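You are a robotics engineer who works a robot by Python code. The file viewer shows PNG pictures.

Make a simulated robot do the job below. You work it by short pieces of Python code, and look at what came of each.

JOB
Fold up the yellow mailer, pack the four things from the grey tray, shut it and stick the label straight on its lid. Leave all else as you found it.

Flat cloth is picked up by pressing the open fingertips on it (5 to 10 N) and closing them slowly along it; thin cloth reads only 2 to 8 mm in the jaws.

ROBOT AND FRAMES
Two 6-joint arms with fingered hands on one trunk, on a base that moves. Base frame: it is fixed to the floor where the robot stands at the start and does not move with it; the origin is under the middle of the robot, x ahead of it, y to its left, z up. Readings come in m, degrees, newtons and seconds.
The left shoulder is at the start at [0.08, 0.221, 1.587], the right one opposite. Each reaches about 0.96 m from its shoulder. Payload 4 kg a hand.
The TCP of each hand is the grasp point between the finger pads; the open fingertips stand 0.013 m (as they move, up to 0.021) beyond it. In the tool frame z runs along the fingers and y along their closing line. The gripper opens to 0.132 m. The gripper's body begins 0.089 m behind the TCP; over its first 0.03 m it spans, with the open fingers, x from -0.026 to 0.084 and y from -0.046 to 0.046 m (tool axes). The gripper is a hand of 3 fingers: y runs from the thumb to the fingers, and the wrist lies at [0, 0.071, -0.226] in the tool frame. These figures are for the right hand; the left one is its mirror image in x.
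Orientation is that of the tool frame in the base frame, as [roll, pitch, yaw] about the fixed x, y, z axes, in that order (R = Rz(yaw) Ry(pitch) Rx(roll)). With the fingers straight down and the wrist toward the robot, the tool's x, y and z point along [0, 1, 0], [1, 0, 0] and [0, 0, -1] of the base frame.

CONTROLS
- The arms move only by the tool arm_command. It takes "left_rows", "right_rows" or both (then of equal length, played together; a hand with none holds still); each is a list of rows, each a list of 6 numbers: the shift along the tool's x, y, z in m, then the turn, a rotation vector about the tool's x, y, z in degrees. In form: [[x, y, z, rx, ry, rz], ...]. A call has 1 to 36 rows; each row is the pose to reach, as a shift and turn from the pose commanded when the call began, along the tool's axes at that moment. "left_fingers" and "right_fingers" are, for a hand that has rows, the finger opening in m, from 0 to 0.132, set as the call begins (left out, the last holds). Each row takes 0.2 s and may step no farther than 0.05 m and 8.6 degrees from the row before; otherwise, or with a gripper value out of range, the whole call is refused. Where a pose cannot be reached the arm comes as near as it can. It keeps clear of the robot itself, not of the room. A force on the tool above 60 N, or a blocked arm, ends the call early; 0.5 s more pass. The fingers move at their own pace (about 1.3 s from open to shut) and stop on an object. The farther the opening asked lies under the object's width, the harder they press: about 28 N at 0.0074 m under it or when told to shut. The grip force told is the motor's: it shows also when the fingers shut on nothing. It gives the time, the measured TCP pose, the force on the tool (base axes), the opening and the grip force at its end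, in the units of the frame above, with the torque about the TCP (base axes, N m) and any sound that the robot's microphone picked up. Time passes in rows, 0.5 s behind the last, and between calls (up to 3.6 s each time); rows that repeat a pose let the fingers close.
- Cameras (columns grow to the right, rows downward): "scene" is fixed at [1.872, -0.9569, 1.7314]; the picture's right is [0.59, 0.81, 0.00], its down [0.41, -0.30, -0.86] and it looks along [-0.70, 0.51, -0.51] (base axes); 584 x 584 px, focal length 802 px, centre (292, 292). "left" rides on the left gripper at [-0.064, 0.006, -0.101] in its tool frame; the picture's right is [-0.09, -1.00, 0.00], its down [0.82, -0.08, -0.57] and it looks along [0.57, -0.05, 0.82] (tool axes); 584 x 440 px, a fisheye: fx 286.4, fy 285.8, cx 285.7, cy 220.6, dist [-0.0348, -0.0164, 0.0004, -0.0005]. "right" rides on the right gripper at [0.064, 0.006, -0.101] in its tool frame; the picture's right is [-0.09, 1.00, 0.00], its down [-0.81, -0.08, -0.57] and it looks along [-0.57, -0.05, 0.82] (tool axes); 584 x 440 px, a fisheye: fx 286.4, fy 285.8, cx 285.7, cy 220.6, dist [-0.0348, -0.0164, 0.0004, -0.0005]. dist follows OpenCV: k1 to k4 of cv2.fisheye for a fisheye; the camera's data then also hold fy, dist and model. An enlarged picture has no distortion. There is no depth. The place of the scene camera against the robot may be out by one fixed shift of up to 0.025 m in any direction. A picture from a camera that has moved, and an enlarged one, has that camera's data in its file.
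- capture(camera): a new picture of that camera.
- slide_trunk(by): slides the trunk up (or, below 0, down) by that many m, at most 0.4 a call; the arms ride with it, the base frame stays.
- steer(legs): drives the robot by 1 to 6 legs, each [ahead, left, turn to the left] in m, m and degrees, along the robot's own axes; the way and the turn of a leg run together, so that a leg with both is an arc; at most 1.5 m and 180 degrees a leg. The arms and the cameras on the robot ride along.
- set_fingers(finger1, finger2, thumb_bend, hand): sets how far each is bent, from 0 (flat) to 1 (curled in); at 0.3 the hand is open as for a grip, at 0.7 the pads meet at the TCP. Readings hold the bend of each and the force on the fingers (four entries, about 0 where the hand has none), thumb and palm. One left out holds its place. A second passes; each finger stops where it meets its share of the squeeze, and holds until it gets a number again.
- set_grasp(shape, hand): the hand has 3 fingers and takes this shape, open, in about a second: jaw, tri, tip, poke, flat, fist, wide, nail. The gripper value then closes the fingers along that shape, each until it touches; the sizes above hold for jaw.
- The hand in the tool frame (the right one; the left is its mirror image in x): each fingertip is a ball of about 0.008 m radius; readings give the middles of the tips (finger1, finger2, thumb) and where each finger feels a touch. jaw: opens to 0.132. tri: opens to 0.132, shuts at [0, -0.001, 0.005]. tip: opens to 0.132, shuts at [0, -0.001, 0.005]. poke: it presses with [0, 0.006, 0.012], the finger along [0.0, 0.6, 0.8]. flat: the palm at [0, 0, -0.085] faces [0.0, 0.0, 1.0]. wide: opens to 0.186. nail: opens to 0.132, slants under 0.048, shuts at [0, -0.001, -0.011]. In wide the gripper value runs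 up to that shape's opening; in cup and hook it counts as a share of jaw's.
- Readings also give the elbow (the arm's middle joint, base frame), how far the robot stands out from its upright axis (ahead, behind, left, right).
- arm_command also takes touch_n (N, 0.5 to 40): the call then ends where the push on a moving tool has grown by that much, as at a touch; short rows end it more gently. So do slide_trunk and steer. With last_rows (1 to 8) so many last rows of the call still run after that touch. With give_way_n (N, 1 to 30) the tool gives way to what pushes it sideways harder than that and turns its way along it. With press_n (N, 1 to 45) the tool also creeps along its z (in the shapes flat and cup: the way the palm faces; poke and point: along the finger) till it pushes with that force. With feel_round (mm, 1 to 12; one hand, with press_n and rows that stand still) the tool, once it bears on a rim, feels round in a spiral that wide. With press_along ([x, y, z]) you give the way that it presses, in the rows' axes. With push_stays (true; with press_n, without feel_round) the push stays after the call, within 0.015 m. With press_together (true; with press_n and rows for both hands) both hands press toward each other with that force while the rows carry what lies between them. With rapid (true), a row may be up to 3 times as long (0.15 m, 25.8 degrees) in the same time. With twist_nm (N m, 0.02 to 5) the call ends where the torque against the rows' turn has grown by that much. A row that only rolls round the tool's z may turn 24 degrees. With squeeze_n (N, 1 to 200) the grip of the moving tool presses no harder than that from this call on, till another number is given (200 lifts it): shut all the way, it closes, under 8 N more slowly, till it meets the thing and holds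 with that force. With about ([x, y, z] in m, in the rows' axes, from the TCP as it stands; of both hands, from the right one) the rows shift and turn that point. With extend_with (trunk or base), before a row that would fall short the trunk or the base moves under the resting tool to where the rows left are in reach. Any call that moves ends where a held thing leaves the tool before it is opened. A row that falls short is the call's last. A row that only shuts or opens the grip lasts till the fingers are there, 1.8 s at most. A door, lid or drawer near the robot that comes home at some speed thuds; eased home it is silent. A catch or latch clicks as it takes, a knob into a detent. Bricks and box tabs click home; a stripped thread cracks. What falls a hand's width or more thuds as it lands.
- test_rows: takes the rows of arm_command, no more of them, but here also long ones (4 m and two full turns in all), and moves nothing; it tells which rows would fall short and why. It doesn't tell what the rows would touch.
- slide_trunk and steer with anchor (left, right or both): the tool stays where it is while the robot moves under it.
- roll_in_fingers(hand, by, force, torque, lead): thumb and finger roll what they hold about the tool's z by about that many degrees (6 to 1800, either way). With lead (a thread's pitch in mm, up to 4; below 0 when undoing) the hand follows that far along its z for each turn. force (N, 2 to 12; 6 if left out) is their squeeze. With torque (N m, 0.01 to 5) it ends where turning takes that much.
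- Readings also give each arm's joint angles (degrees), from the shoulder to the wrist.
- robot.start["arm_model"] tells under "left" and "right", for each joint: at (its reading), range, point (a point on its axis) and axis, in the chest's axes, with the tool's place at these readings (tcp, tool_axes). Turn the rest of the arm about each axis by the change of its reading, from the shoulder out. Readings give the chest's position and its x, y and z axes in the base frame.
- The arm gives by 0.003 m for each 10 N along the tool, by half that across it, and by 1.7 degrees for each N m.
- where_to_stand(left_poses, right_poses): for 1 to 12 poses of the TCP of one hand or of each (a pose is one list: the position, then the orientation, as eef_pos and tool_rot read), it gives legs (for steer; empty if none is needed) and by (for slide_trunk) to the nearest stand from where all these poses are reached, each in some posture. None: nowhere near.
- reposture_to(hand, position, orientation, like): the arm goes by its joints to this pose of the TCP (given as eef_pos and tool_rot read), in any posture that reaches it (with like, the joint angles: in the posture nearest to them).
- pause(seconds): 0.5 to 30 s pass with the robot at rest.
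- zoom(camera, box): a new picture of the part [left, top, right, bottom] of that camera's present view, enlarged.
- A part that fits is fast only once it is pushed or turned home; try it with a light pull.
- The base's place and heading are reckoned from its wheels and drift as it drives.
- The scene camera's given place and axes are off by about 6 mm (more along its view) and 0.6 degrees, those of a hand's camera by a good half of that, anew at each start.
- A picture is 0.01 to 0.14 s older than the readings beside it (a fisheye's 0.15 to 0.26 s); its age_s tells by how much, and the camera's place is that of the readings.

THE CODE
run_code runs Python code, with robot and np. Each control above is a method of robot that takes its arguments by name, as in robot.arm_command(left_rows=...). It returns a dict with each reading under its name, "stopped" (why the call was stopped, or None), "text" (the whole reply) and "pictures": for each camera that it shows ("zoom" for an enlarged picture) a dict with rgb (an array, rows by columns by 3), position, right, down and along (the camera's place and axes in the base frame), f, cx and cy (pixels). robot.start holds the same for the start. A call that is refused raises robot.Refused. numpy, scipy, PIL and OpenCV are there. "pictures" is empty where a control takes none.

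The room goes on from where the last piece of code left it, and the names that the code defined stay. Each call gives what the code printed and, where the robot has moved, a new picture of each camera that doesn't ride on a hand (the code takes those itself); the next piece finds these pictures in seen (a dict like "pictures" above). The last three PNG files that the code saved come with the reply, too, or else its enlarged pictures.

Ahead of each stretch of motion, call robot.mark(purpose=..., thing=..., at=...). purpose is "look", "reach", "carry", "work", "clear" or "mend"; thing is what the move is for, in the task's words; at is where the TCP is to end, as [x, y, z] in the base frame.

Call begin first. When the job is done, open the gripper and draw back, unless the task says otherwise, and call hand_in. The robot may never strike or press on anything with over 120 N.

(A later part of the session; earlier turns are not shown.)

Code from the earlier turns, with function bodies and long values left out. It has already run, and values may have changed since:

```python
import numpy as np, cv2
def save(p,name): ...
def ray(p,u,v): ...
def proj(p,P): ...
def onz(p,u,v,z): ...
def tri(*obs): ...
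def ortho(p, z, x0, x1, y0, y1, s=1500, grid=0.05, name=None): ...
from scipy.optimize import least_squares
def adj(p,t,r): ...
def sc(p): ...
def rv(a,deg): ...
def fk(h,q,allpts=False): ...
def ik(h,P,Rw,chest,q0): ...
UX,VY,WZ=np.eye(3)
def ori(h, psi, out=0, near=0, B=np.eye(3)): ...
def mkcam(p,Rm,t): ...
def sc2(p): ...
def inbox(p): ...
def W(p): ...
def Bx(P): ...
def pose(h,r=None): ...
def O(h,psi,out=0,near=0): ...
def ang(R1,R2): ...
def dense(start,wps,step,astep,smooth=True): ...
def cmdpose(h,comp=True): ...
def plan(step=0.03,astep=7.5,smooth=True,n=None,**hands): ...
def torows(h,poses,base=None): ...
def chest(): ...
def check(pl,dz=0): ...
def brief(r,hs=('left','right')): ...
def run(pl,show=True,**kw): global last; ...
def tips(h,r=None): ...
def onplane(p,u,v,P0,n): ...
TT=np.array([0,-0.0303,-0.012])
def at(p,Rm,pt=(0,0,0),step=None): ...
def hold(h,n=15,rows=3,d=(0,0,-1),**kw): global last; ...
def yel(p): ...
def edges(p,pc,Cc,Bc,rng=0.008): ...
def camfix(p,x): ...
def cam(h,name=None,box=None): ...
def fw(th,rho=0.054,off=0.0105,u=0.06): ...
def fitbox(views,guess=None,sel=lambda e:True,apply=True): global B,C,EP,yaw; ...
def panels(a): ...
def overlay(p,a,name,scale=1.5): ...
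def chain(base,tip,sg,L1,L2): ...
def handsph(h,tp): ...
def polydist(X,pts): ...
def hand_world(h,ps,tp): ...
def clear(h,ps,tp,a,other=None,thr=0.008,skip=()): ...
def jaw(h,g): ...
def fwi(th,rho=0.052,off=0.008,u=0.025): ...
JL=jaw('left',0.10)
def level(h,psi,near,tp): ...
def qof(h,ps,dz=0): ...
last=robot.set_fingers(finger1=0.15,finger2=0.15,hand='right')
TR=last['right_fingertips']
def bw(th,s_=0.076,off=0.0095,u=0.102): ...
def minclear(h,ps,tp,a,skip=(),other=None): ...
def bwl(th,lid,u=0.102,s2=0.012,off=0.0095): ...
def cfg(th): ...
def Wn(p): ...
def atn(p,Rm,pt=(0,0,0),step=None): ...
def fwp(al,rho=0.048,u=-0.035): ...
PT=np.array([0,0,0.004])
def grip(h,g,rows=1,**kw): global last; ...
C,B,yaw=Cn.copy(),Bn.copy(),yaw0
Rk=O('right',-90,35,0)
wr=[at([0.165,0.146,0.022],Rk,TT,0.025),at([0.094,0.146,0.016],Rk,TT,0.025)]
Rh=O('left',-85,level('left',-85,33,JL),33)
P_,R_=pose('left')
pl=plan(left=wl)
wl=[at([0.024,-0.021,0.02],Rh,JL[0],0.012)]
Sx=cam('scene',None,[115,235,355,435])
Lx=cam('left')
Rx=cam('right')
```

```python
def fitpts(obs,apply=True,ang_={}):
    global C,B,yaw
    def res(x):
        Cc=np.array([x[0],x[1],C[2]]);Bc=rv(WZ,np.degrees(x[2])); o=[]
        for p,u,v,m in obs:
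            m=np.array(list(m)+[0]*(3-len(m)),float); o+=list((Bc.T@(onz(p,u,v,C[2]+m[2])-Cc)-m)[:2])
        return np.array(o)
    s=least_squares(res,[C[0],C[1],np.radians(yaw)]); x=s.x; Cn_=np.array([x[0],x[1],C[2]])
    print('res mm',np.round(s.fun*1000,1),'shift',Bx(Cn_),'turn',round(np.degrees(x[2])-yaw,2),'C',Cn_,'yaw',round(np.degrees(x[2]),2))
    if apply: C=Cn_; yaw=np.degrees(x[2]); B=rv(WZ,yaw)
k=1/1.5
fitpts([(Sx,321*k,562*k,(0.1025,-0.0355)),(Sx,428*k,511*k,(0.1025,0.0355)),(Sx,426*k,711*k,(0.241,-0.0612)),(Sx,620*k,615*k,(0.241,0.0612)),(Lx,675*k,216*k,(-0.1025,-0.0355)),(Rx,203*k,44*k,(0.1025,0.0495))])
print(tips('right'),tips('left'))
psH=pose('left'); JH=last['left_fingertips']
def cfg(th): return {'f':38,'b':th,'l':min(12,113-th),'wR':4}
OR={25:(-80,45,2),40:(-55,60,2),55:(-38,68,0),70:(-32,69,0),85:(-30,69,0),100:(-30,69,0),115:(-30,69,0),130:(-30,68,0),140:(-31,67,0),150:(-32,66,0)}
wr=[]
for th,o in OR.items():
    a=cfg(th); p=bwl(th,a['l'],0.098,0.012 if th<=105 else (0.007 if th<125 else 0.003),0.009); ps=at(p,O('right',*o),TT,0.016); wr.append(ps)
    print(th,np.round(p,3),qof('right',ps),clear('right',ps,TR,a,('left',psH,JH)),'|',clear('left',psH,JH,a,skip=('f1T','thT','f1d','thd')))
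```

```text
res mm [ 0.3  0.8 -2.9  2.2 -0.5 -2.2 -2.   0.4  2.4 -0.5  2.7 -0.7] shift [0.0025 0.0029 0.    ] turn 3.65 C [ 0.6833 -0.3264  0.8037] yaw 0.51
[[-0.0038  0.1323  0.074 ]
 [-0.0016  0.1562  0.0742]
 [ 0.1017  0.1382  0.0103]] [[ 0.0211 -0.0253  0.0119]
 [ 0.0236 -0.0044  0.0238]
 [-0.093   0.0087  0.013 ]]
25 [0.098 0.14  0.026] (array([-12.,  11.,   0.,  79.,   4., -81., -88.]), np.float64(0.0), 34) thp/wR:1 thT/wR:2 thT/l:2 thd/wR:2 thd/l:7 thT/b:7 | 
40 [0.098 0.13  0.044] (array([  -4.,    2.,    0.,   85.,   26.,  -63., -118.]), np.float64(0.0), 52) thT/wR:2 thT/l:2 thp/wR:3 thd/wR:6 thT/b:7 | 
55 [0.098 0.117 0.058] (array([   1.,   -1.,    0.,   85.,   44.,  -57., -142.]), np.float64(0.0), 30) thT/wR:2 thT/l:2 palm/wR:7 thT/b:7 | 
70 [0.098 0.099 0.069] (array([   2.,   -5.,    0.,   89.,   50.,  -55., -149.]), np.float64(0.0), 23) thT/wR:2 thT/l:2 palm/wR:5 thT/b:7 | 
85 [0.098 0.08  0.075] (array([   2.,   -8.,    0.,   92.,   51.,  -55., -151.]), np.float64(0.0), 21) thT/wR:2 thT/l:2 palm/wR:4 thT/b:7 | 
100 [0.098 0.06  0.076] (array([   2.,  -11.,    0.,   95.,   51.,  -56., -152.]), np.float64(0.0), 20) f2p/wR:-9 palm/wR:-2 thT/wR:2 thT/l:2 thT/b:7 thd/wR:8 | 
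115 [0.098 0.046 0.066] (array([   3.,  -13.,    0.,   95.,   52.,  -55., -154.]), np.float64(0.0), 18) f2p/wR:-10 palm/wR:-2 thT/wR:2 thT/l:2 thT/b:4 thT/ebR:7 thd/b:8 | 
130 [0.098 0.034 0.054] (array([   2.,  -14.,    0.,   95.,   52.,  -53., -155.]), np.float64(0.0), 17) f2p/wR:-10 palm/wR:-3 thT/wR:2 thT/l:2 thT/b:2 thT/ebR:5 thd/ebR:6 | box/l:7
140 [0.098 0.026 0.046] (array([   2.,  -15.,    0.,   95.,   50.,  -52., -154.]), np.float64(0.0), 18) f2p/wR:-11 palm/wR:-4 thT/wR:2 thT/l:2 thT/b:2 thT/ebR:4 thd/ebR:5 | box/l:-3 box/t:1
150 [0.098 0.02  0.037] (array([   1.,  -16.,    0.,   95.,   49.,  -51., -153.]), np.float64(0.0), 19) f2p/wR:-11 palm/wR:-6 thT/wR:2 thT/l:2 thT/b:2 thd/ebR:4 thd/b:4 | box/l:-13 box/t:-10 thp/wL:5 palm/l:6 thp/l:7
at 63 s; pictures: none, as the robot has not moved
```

```python
OR={25:(-80,45,2),40:(-55,60,2),55:(-36,68,0),70:(-26,69,0),85:(-20,69,0),100:(-18,69,0),115:(-18,69,0),130:(-19,67,0),140:(-21,66,0),150:(-24,64,0)}
WR={}
for th,o in OR.items():
    a=cfg(th); p=bwl(th,a['l'],0.099,0.012 if th<=105 else (0.007 if th<125 else 0.003),0.009); ps=at(p,O('right',*o),TT,0.016); WR[th]=ps
    if th>=85: print(th,np.round(p,3),qof('right',ps),clear('right',ps,TR,a,('left',psH,JH)))
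pl=plan(right=[WR[t] for t in(25,40,55,70,85,100)],astep=6); check(pl)
robot.mark(purpose='work',thing='back wall of the yellow mailer',at=list(WR[150][0]))
run(pl); brief(last,['left']); print(tips('right'))
Sx=cam('scene',None,[115,165,355,435]); Lx=cam('left'); Rx=cam('right')
A={'f':38,'b':100,'l':10}
overlay(Sx,A,'a.png');overlay(Lx,A,'b.png');overlay(Rx,A,'c.png')
```

```text
85 [0.099 0.08  0.075] (array([   3.,   -9.,    0.,   90.,   60.,  -53., -167.]), np.float64(0.0), 5) thT/wR:2 thT/l:2 palm/wR:7 thT/b:7
100 [0.099 0.06  0.076] (array([   4.,  -12.,    0.,   93.,   62.,  -53., -171.]), np.float64(0.0), 1) thT/wR:2 thT/l:2 f2p/wR:2 palm/wR:4 thT/b:7
115 [0.099 0.046 0.066] (array([   4.,  -13.,    0.,   92.,   64.,  -52., -173.]), np.float64(0.0), -1) f2p/wR:1 thT/wR:2 thT/l:2 palm/wR:3 thT/b:4 thT/ebR:6
130 [0.099 0.034 0.054] (array([   4.,  -15.,    0.,   93.,   61.,  -51., -172.]), np.float64(0.0), 0) f2p/wR:-1 palm/wR:1 thT/l:2 thT/wR:2 thT/b:2 thT/ebR:4 thd/ebR:8
140 [0.099 0.026 0.046] (array([   3.,  -16.,    0.,   93.,   59.,  -50., -170.]), np.float64(0.0), 2) f2p/wR:-3 palm/wR:-1 thT/l:2 thT/wR:2 thT/b:2 thT/ebR:4 thd/ebR:7
150 [0.099 0.02  0.037] (array([   2.,  -17.,    0.,   94.,   54.,  -49., -165.]), np.float64(0.0), 7) f2p/wR:-6 palm/wR:-4 thT/b:2 thT/l:2 thT/wR:2 thT/ebR:4 thd/ebR:5
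right rows 16 err 0.0 min margin (1, array([   4.,  -12.,    0.,   93.,   62.,  -53., -171.])) end [   4.  -12.    0.   93.   62.  -53. -171.]
every row is in reach
right fingertips at the last pose, as now bent (base frame): [[0.765, -0.384, 0.9], [0.756, -0.376, 0.921], [0.781, -0.264, 0.879]]
right tcp [0.0851 0.0299 0.0802] F [-0.1709  3.3016 -1.1   ] w 0.1091 ff [0.1, 0.0, 0.0, 0.0, 2.5, 0.0]
t 67.0 stopped None ["right joints allow a turn about the tool's z of: [110.0, 0.0]"]
left tcp [-0.0349 -0.006   0.0165] F [-2.6193 -2.177  27.9   ] w 0.0973 ff [11.5, 0.1, 0.0, 0.1, 16.3, 0.0]
t 67.0 stopped None ["right joints allow a turn about the tool's z of: [110.0, 0.0]"]
[[ 0.0814 -0.0592  0.0956]
 [ 0.0738 -0.0514  0.117 ]
 [ 0.0991  0.0616  0.0751]]
at 67 s; pictures: scene, a.png, b.png, c.png
```

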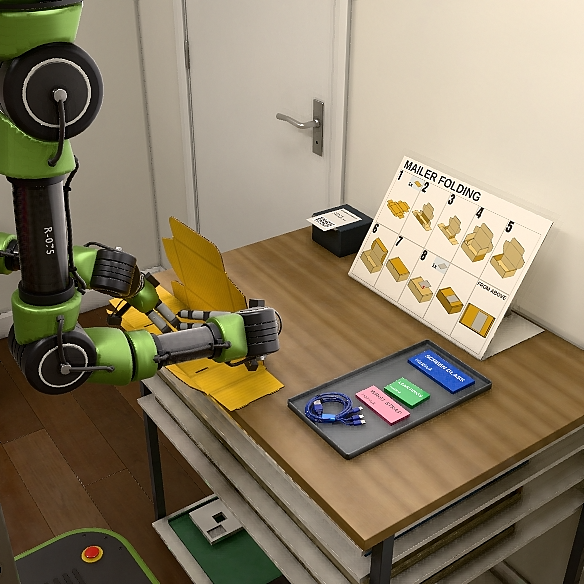

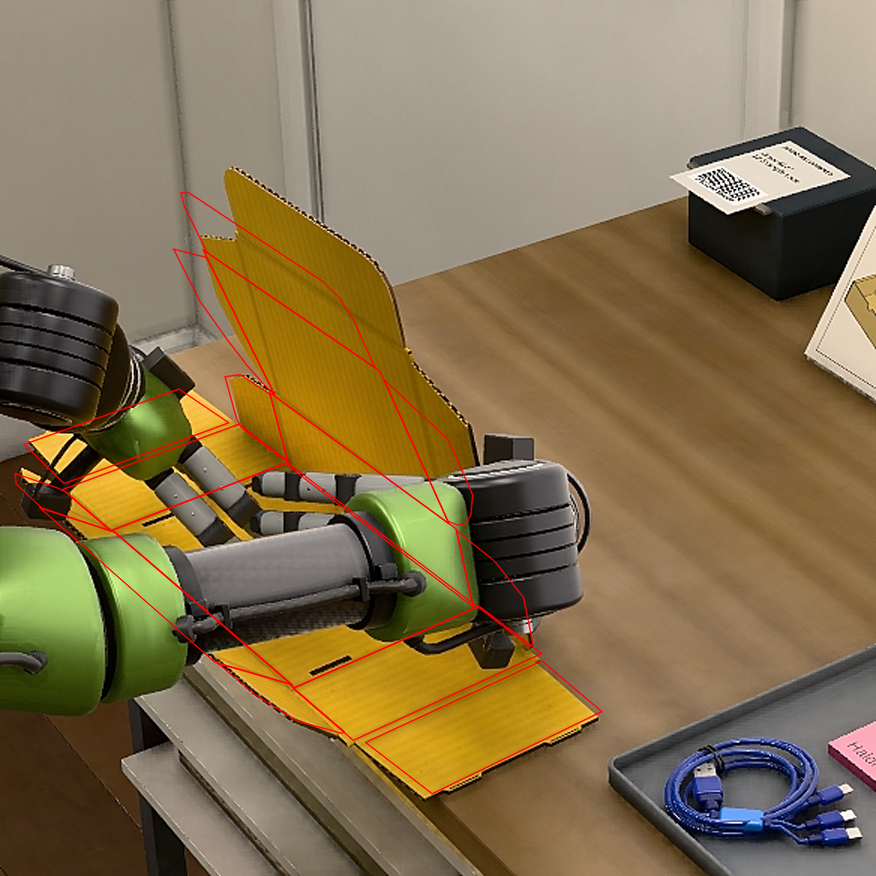

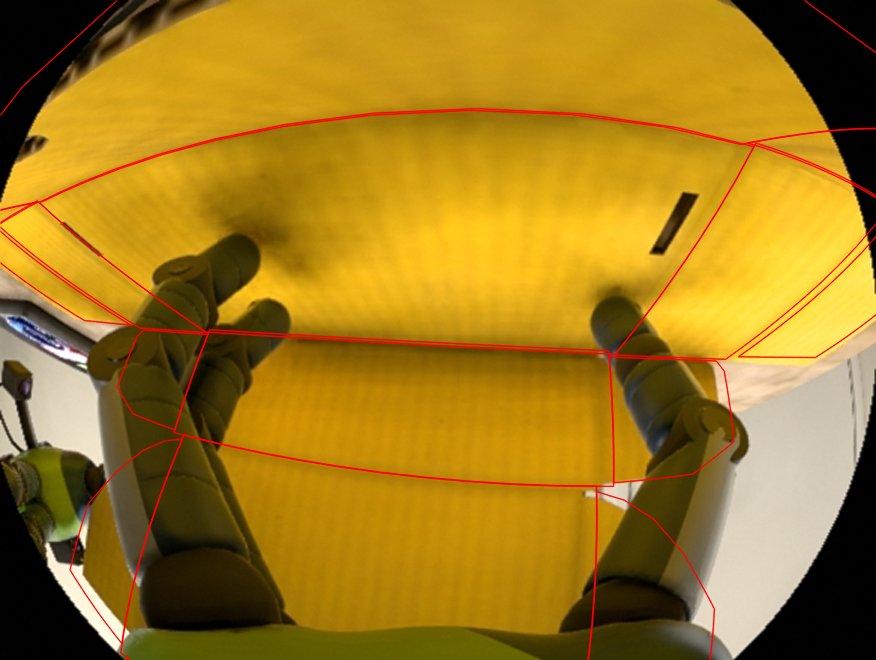

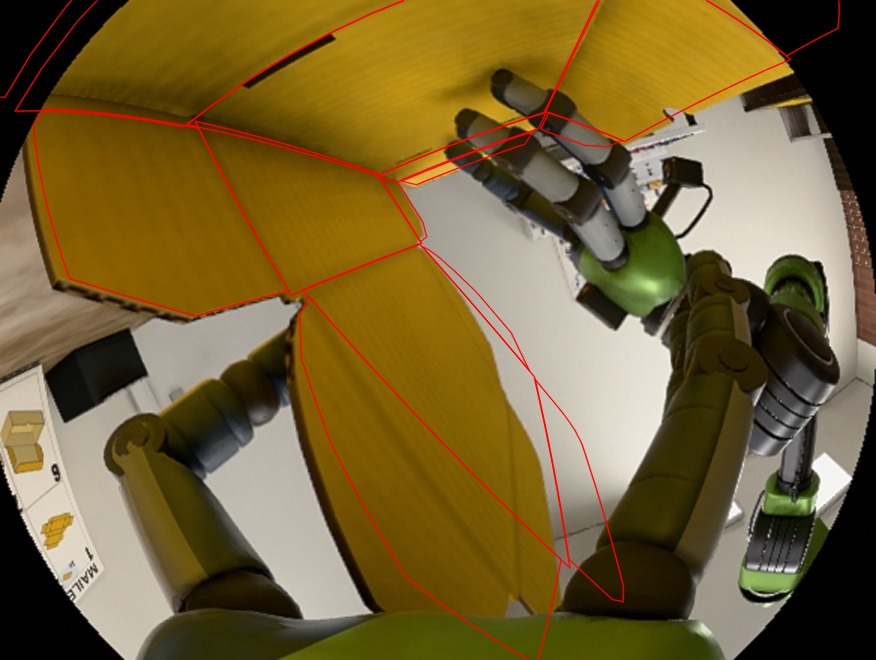

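```python
OR={115:(-22,69,0),130:(-22,67,0),140:(-23,66,0),149:(-24,64,0)}
for th,o in OR.items():
    a=cfg(th); p=bwl(th,a['l'],0.098,0.007 if th<125 else 0.001,0.009); WR[th]=at(p,O('right',*o),TT,0.012)
pl=plan(right=[WR[t] for t in OR],astep=6); check(pl)
run(pl,touch_n=10); brief(last,['left']); print(tips('right'))
Sx=cam('scene',None,[95,165,335,435]); Lx=cam('left'); Rx=cam('right')
A={'f':38,'b':148,'l':-33}
overlay(Sx,A,'a.png');overlay(Lx,A,'b.png');overlay(Rx,A,'c.png')
last=robot.pause(seconds=2); brief(last)
```

```text
right rows 5 err 0.0 min margin (4, array([   3.,  -15.,    0.,   93.,   59.,  -51., -168.])) end [   2.  -16.    0.   94.   54.  -49. -165.]
every row is in reach
right fingertips at the last pose, as now bent (base frame): [[0.757, -0.418, 0.87], [0.747, -0.407, 0.889], [0.78, -0.3, 0.838]]
right tcp [0.0828 0.001  0.0531] F [-0.8832  1.9079  5.    ] w 0.1072 ff [0.0, 1.5, 0.0, 0.0, 6.1, 0.0]
t 69.7 stopped stopped in row 5 (right hand): the force on the tool changed by as much as was asked; the commanded pose now lies on the row's line, as far along as the tool got ["right joints allow a turn about the tool's z of: [120.0, 0.0]", "stopped in row 5 (right hand): the force on the tool changed by as much as was asked; the commanded pose now lies on the row's line, as far along as the tool got"]
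left tcp [-0.0349 -0.0075  0.016 ] F [-0.707  -0.7938 26.1   ] w 0.0999 ff [10.8, 0.0, 0.0, 0.0, 16.1, 0.1]
t 69.7 stopped stopped in row 5 (right hand): the force on the tool changed by as much as was asked; the commanded pose now lies on the row's line, as far along as the tool got ["right joints allow a turn about the tool's z of: [120.0, 0.0]", "stopped in row 5 (right hand): the force on the tool changed by as much as was asked; the commanded pose now lies on the row's line, as far along as the tool got"]
[[ 0.0751 -0.0866  0.0746]
 [ 0.0685 -0.0803  0.0976]
 [ 0.0983  0.0303  0.0468]]
left tcp [-0.0349 -0.0075  0.016 ] F [-1.5096 -1.0867 26.2   ] w 0.0999 ff [11.1, 0.0, 0.1, 0.0, 15.8, 0.0]
right tcp [0.083  0.0011 0.0535] F [-0.7841  1.807   5.    ] w 0.1072 ff [0.1, 1.8, 0.0, 0.0, 7.0, 0.0]
t 71.7 stopped None []
at 72 s; pictures: scene, a.png, b.png, c.png
```

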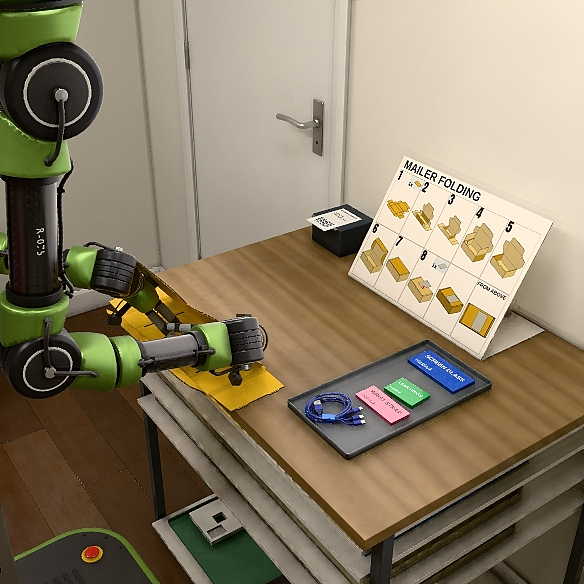

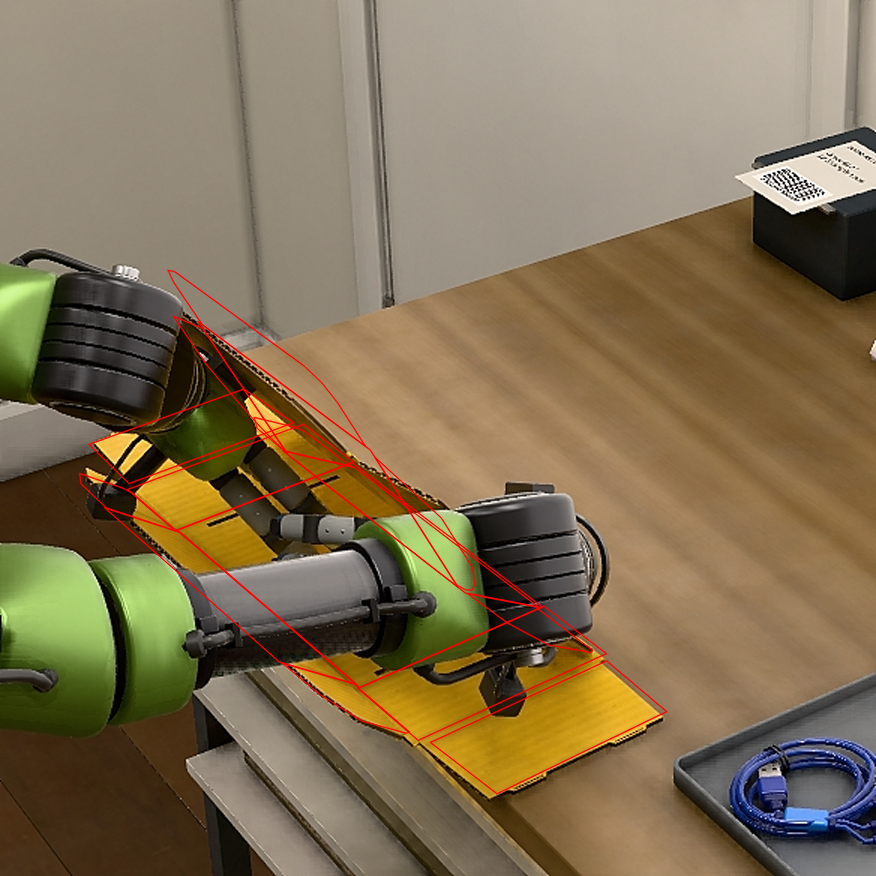

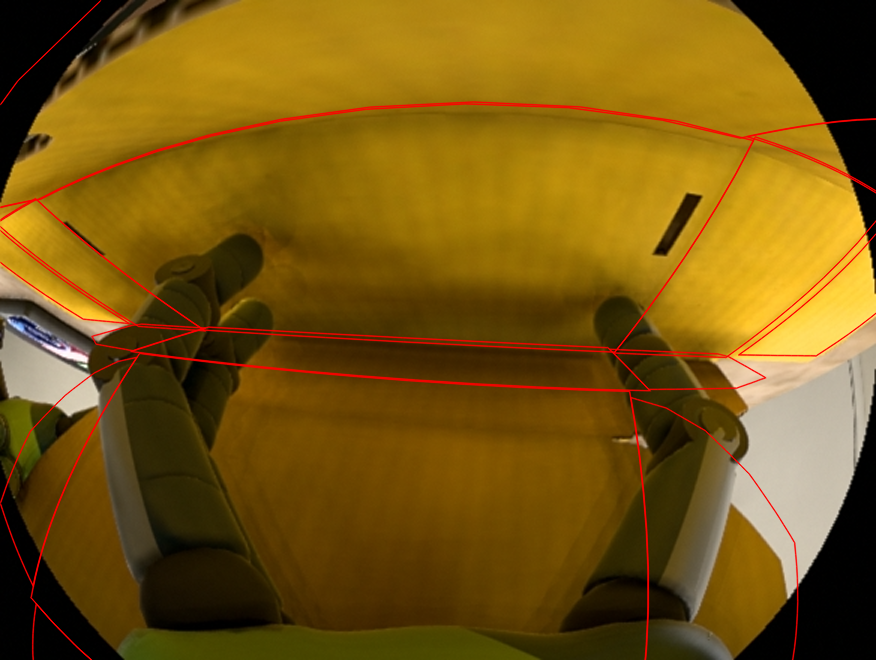

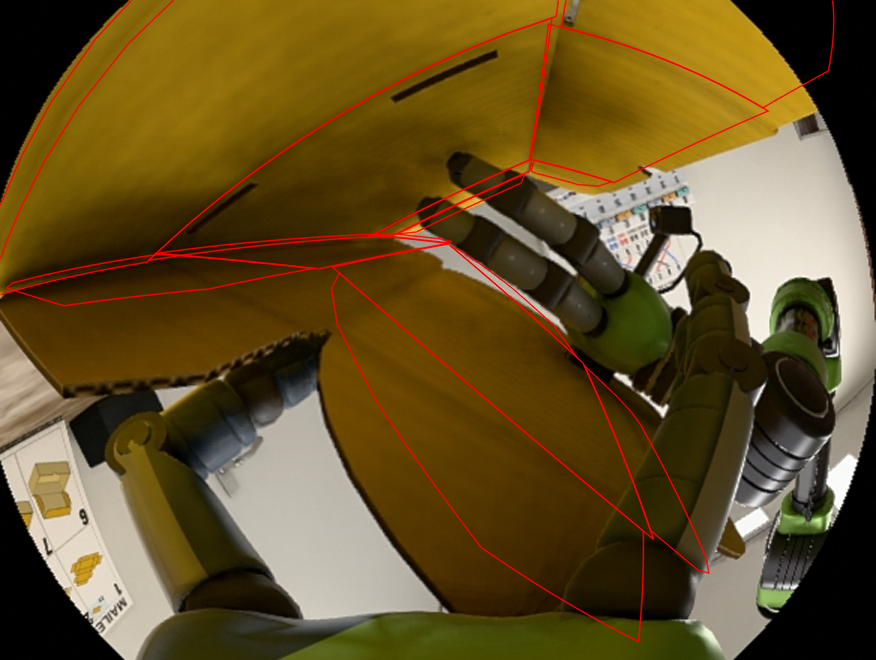

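```python
p=bwl(146,-28,0.098,0.0,0.008); print(p)
pl=plan(right=[at(p,O('right',-23,65,0),TT,0.005)]); 
run(pl,touch_n=9); brief(last,['left']); print(tips('right'))
Rx=cam('right'); 
for b in(130,135,140,145): print(b,proj(Rx,W(panels({'b':b})['b'][2]))*1.5)
overlay(Rx,{'f':38,'b':140,'l':-22},'a.png')
```

```text
[0.098, np.float64(0.021968406157392782), np.float64(0.038096764001638334)]
right tcp [ 0.0825 -0.0004  0.0524] F [0.4168 1.8964 4.8   ] w 0.1071 ff [0.0, 2.1, 0.0, 0.1, 7.1, 0.1]
t 73.2 stopped stopped in row 3 (right hand): the force on the tool changed by as much as was asked; the commanded pose now lies on the row's line, as far along as the tool got ["right joints allow a turn about the tool's z of: [120.0, 0.0]", "stopped in row 3 (right hand): the force on the tool changed by as much as was asked; the commanded pose now lies on the row's line, as far along as the tool got"]
left tcp [-0.0349 -0.0076  0.016 ] F [-1.2999  0.0115 27.3   ] w 0.0999 ff [11.1, 0.1, 0.0, 0.0, 15.8, 0.0]
t 73.2 stopped stopped in row 3 (right hand): the force on the tool changed by as much as was asked; the commanded pose now lies on the row's line, as far along as the tool got ["right joints allow a turn about the tool's z of: [120.0, 0.0]", "stopped in row 3 (right hand): the force on the tool changed by as much as was asked; the commanded pose now lies on the row's line, as far along as the tool got"]
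[[ 0.075  -0.0879  0.074 ]
 [ 0.0665 -0.0806  0.0953]
 [ 0.0984  0.0283  0.0464]]
130 [305.1484 346.8739]
135 [310.301  328.6859]
140 [314.2464 309.2845]
145 [316.8806 288.94  ]
at 73 s; pictures: scene, a.png
```

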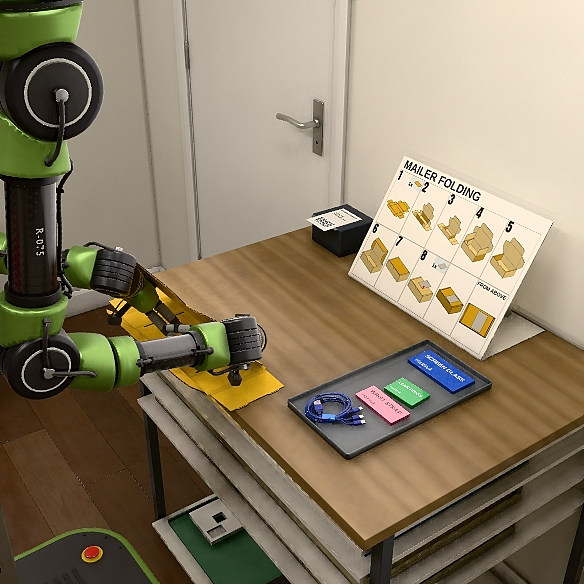

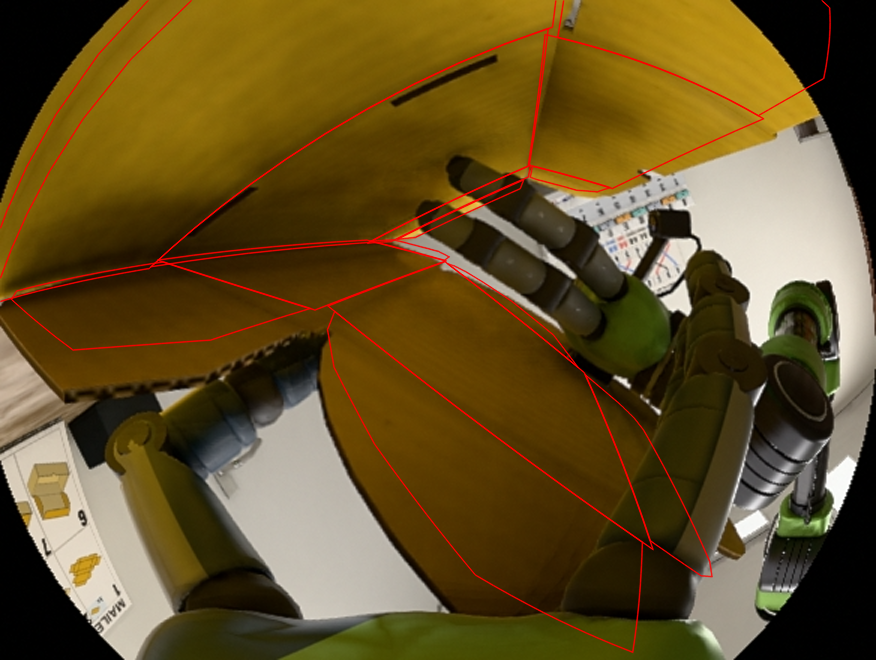

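```python
wr=[at(bwl(th,0,0.099,0.003,0.010),O('right',*o),TT,0.02) for th,o in[(115,(-23,67,0)),(95,(-24,68,0)),(75,(-28,68,0)),(58,(-34,68,0))]]
pl=plan(right=wr); 
robot.mark(purpose='clear',thing='back wall of the yellow mailer',at=list(wr[-1][0]))
run(pl); brief(last,['left']); print(tips('right'))
Sx=cam('scene',None,[115,165,355,435]); Lx=cam('left'); Rx=cam('right')
A={'f':38,'b':70,'l':-3}
overlay(Sx,A,'a.png');overlay(Lx,A,'b.png');overlay(Rx,A,'c.png')
```

```text
right tcp [0.0825 0.0292 0.07  ] F [ 1.2203  2.2893 -0.9   ] w 0.1073 ff [0.0, 0.0, 0.1, 0.1, 1.3, 0.0]
t 74.3 stopped stopped in row 4 (right hand): the held thing left the tool; the commanded pose is now the measured one ["right joints allow a turn about the tool's z of: [110.0, 0.0]", 'stopped in row 4 (right hand): the held thing left the tool; the commanded pose is now the measured one']
left tcp [-0.0348 -0.0075  0.016 ] F [-1.9999  0.0176 26.3   ] w 0.0996 ff [10.9, 0.0, 0.0, 0.1, 15.7, 0.1]
t 74.3 stopped stopped in row 4 (right hand): the held thing left the tool; the commanded pose is now the measured one ["right joints allow a turn about the tool's z of: [110.0, 0.0]", 'stopped in row 4 (right hand): the held thing left the tool; the commanded pose is now the measured one']
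[[ 0.0758 -0.0574  0.0953]
 [ 0.0672 -0.048   0.1157]
 [ 0.0984  0.0592  0.0622]]
at 74 s; pictures: scene, a.png, b.png, c.png
```

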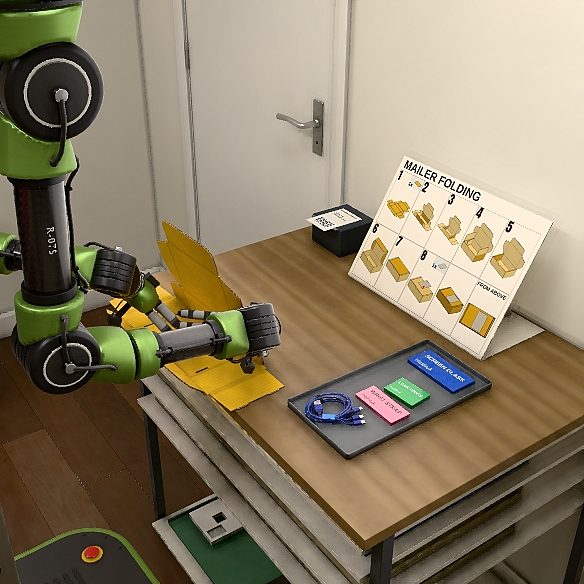

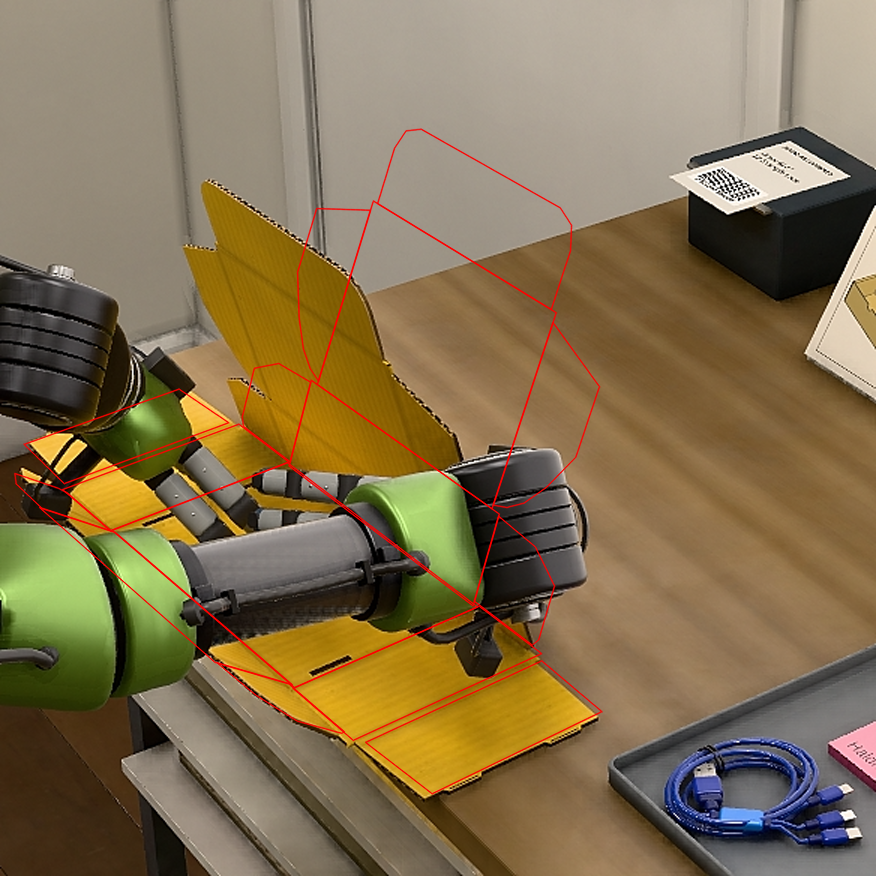

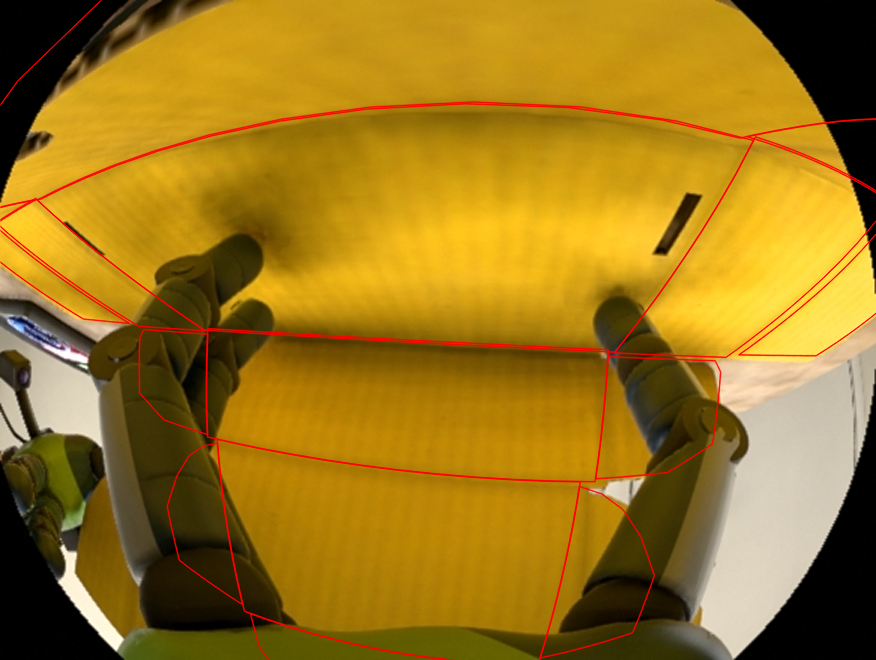

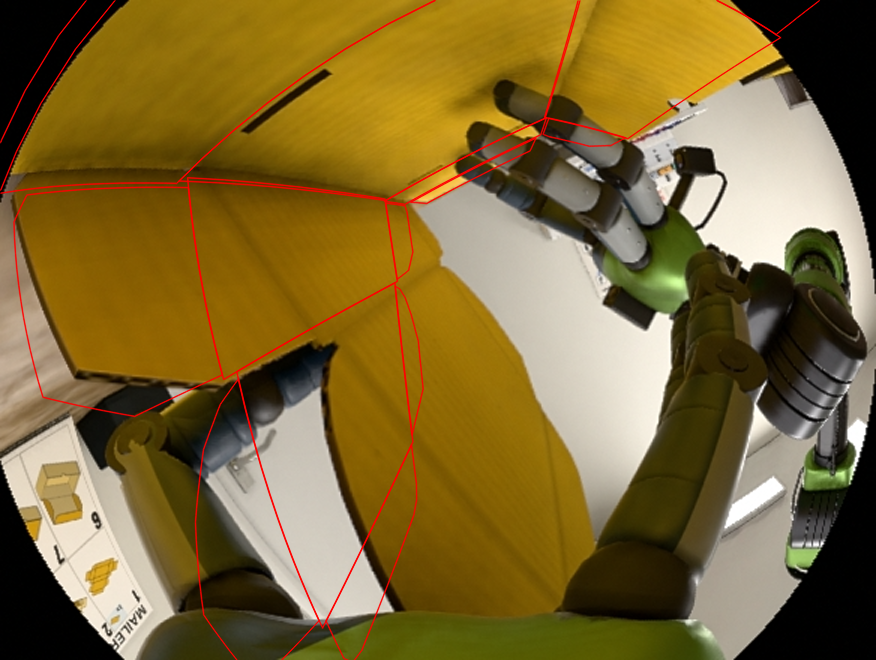

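```python
wr=[at(bwl(th,0,0.101,0.003,0.010),O('right',*o),TT,0.02) for th,o in[(85,(-26,68,0)),(70,(-30,68,0)),(56,(-34,68,0))]]
run(plan(right=wr)); brief(last,['left']); print(tips('right'))
Sx=cam('scene',None,[115,165,355,435]); Lx=cam('left'); Rx=cam('right')
A={'f':38,'b':70,'l':-3}
overlay(Sx,A,'a.png');overlay(Rx,A,'c.png')
```

```text
right tcp [0.0851 0.0873 0.0594] F [-0.3929  0.8035 -0.7   ] w 0.1065 ff [0.0, 0.0, 0.0, 0.0, 0.0, 0.0]
t 75.7 stopped None ["right joints allow a turn about the tool's z of: [120.0, -10.0]"]
left tcp [-0.0348 -0.0075  0.016 ] F [-0.8079 -0.8929 26.5   ] w 0.0996 ff [11.1, 0.0, 0.0, 0.0, 16.1, 0.1]
t 75.7 stopped None ["right joints allow a turn about the tool's z of: [120.0, -10.0]"]
[[0.0725 0.0063 0.0976]
 [0.065  0.0192 0.1164]
 [0.1026 0.1129 0.0478]]
at 76 s; pictures: scene, a.png, c.png
```

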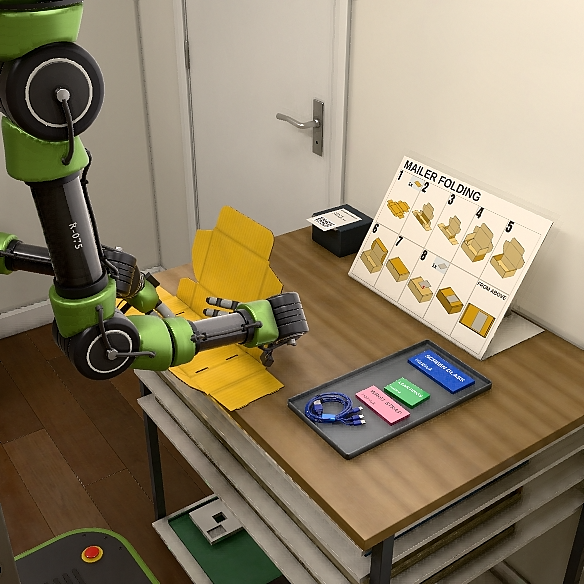

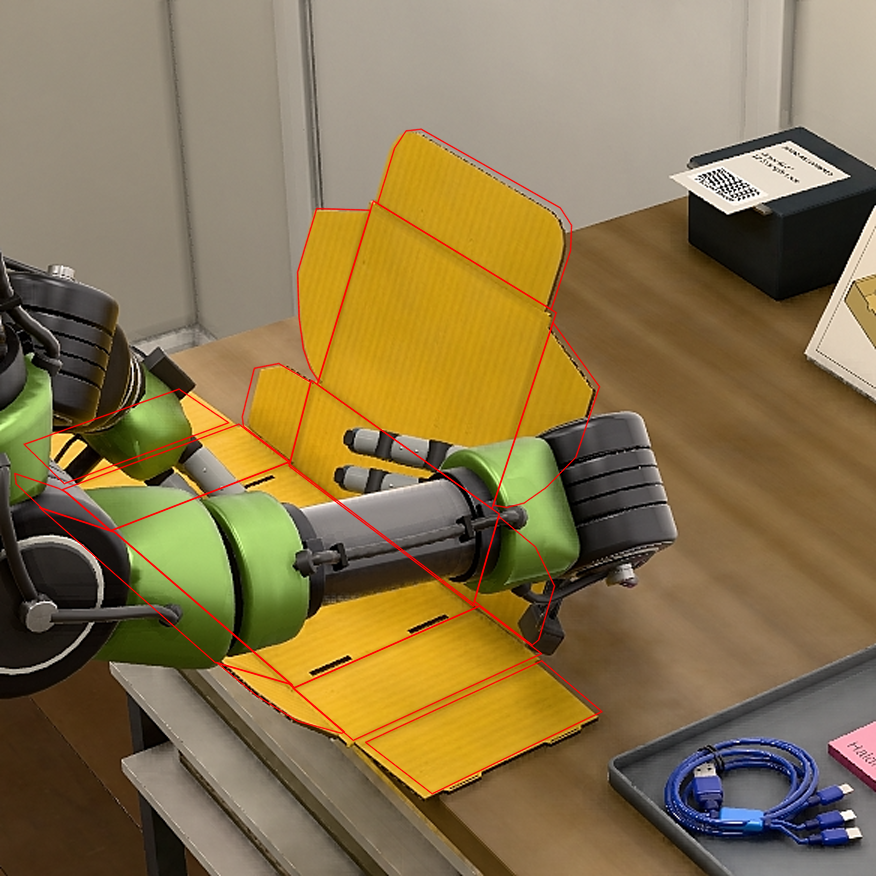

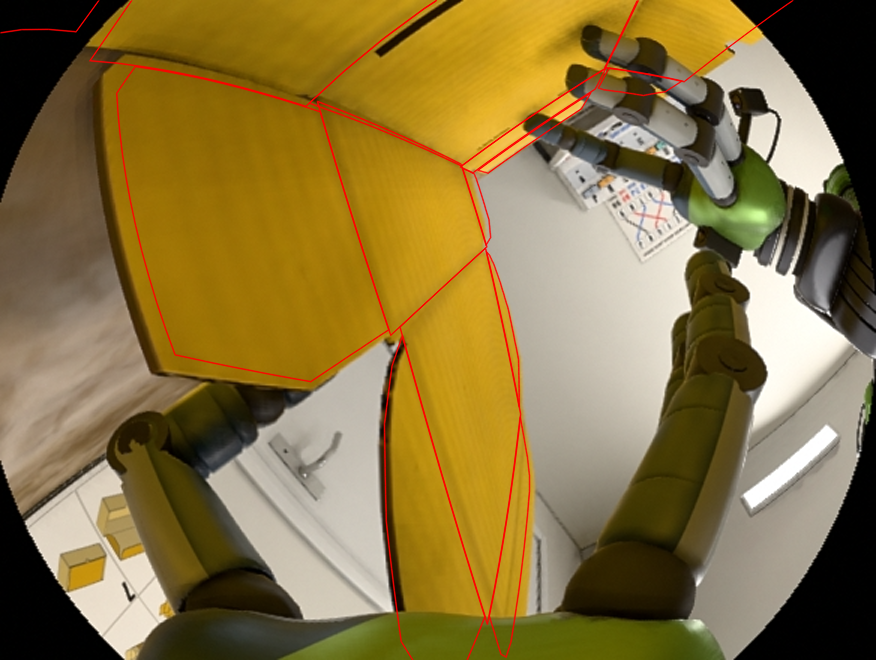

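```python
A={'f':38,'b':70,'l':-3}
J8=jaw('left',0.085)
for psi,near in[(-70,5),(-65,8),(-60,5),(-55,5),(-70,12)]:
    o=level('left',psi,near,J8); Rm=O('left',psi,o,near); ps=at([-0.03,0.003,0.009],Rm,J8[0])
    print(psi,near,round(o,1),qof('left',ps),[Bx(ps[0]+Rm@np.array(t)) for t in J8[1:]],clear('left',ps,J8,{'f':133,'b':75,'l':-3},thr=0.008,skip=('f1T','f2T','thT')))
def earpt(which,sg,wall,phi,s_=0.036,rad=0.05,off=0.0095):
    t=np.radians(wall); p=np.radians(phi); m=1 if which=='b' else -1
    d=np.array([0,m*np.cos(t),np.sin(t)]); n=np.array([0,-m*np.sin(t),np.cos(t)]); uu=np.array([sg,0,0.])
    e=np.cos(p)*uu+np.sin(p)*n; ne=-np.sin(p)*uu+np.cos(p)*n
    return np.array([sg*0.1055,m*0.0673,-0.001])+s_*d+rad*e-off*ne
NL=[[0.0125,0.030,-0.0117],[-0.0125,0.030,-0.0117],list(TT)]
Rm=O('left',-65,level('left',-65,8,J8),8); psH2=at([-0.03,0.003,0.009],Rm,J8[0])
for phi,o in[(0,(-45,60,0)),(25,(-50,52,0)),(50,(-55,45,0)),(75,(-60,40,5)),(100,(-60,35,5)),(130,(-60,30,5))]:
    wall=70+12*np.cos(np.radians(phi))*min(1,phi/40); p=earpt('b',1,wall,phi); ps=at(p,O('right',*o),TT)
    print(phi,np.round(p,3),qof('right',ps),clear('right',ps,NL,dict(A,b=wall,ebR=phi),('left',psH2,J8)),'|',clear('right',ps,TR,dict(A,b=wall,ebR=phi),('left',psH2,J8)))
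```

```text
-70 5 3.1 (array([-27.,  -6.,   0.,  97., -39., -92., -80.]), np.float64(0.0), 23) [array([-0.0218,  0.0254,  0.0114]), array([-0.1217,  0.0493,  0.009 ])] 
-65 8 5.6 (array([-27.,  -8.,   0.,  99., -39., -86., -82.]), np.float64(0.0), 29) [array([-0.0199,  0.0244,  0.013 ]), array([-0.117 ,  0.0575,  0.009 ])] thd/ebL:5
-60 5 4.4 (array([-27.,  -7.,   0.,  98., -39., -85., -88.]), np.float64(0.0), 30) [array([-0.018 ,  0.0236,  0.0117]), array([-0.1122,  0.0646,  0.009 ])] thd/ebL:-3 thd/b:3 thp/ebL:3
-55 5 5.2 (array([-26.,  -7.,   0.,  98., -38., -81., -92.]), np.float64(0.0), 34) [array([-0.0163,  0.0225,  0.012 ]), array([-0.1064,  0.0716,  0.009 ])] thd/ebL:-10 thd/b:-5 thp/ebL:-5 thp/wL:5 thp/b:5
-70 12 6.8 (array([-27., -10.,   0., 101., -39., -85., -75.]), np.float64(0.0), 30) [array([-0.0218,  0.0249,  0.0146]), array([-0.1212,  0.0502,  0.009 ])] f1p/f:6 f1d/f:8
0 [0.156 0.089 0.03 ] (array([   6.,   -4.,    0.,   88.,   34.,  -62., -138.]), np.float64(0.0), 34) thT/ebR:2 thd/ebR:7 | thT/ebR:2 thd/ebR:7
25 [0.155 0.063 0.037] (array([   2.,   -8.,    0.,   97.,   21.,  -66., -126.]), np.float64(0.0), 46) thT/ebR:2 | thT/ebR:2
50 [0.145 0.044 0.041] (array([  -5.,  -10.,    0.,  103.,    9.,  -71., -114.]), np.float64(0.0), 44) thT/ebR:2 | thT/ebR:2
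75 [0.128 0.034 0.047] (array([ -13.,  -13.,    0.,  107.,   -1.,  -70., -102.]), np.float64(0.0), 40) thT/ebR:2 | thT/ebR:2
100 [0.106 0.034 0.051] (array([-21., -11.,   0., 107.,  -9., -74., -94.]), np.float64(0.0), 40) thT/ebR:2 | thT/ebR:2
130 [0.081 0.045 0.052] (array([-27.,  -7.,   0., 104., -15., -78., -88.]), np.float64(0.0), 37) thT/ebR:2 wrist/OTHER wrist:25 | thT/ebR:2 f2T/OTHER f1p:13
at 76 s; pictures: none, as the robot has not moved
```

```python
J9=jaw('left',0.10); Rh=O('left',-72,level('left',-72,7,J9),7)
P_,R_=pose('left')
wl=[(P_+[0,0,0.018],R_,0.015),at([-0.028,0.003,0.026],Rh,J9[0],0.025),at([-0.028,0.003,0.016],Rh,J9[0],0.012)]
wr=[at([0.135,0.112,0.038],O('right',-40,64,0),TT,0.015),at([0.156,0.100,0.031],O('right',-45,60,0),TT,0.015)]
pl=plan(left=wl,right=wr); check(pl)
for a,b in zip(pl['left'],pl['right']): print(clear('left',a,J9,A),'|',clear('right',b,TR,A,('left',a,J9)))
robot.mark(purpose='reach',thing='base and right back ear of the yellow mailer',at=list(wl[-1][0]))
run(pl); print(tips('left'),tips('right'))
robot.mark(purpose='work',thing='base of the yellow mailer (hold it and draw it square)',at=list(wl[-1][0]+[0,-0.012,-0.007]))
hold('left',16,rows=4)
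Sx=cam('scene',None,[115,165,355,435]); Lx=cam('left'); Rx=cam('right')
overlay(Sx,A,'a.png');overlay(Lx,A,'b.png');overlay(Rx,A,'c.png')
```

```text
left rows 7 err 0.0 min margin (22, array([-26.,  -7.,   0., 101., -39., -93., -80.])) end [-26.  -7.   0.  99. -39. -92. -79.]
right rows 7 err 0.0 min margin (24, array([   3.,   -2.,    0.,   83.,   47.,  -56., -148.])) end [   6.   -2.    0.   87.   34.  -62. -138.]
every row is in reach
left fingertips at the last pose, as now bent (base frame): [[0.653, -0.325, 0.815], [0.659, -0.302, 0.818], [0.544, -0.278, 0.814]]
right fingertips at the last pose, as now bent (base frame): [[0.791, -0.318, 0.895], [0.783, -0.301, 0.91], [0.837, -0.223, 0.833]]
 | 
 | 
 | 
 | 
 | 
 | 
f1T/base:8 thT/oL:8 | 
left tcp [-0.0832  0.0296  0.0156] F [-0.6     0.0053 -0.2   ] w 0.1028 ff [0.0, 0.0, 0.1, 0.0, 0.1, 0.0]
right tcp [0.1338 0.0796 0.0421] F [-0.0009 -0.1     0.1   ] w 0.1065 ff [0.1, 0.0, 0.0, 0.0, 0.1, 0.1]
t 77.7 stopped None ["left joints allow a turn about the tool's z of: [80.0, -40.0]", "right joints allow a turn about the tool's z of: [100.0, -20.0]"]
[[-0.0314  0.0005  0.0102]
 [-0.0241  0.0241  0.0134]
 [-0.1392  0.0492  0.0081]] [[0.1083 0.0079 0.0908]
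 [0.0998 0.0245 0.1059]
 [0.1552 0.1014 0.0291]]
left tcp [-0.0823  0.0303  0.0131] F [-0.2282 -3.1981 15.7   ] w 0.1001 ff [4.5, 0.0, 0.0, 0.0, 10.9, 0.0]
t 78.7 stopped None ["left joints allow a turn about the tool's z of: [80.0, -40.0]"]
[[-0.0305  0.0021  0.0077]
 [-0.0233  0.025   0.01  ]
 [-0.1377  0.0486  0.0082]]
at 79 s; pictures: scene, a.png, b.png, c.png
```

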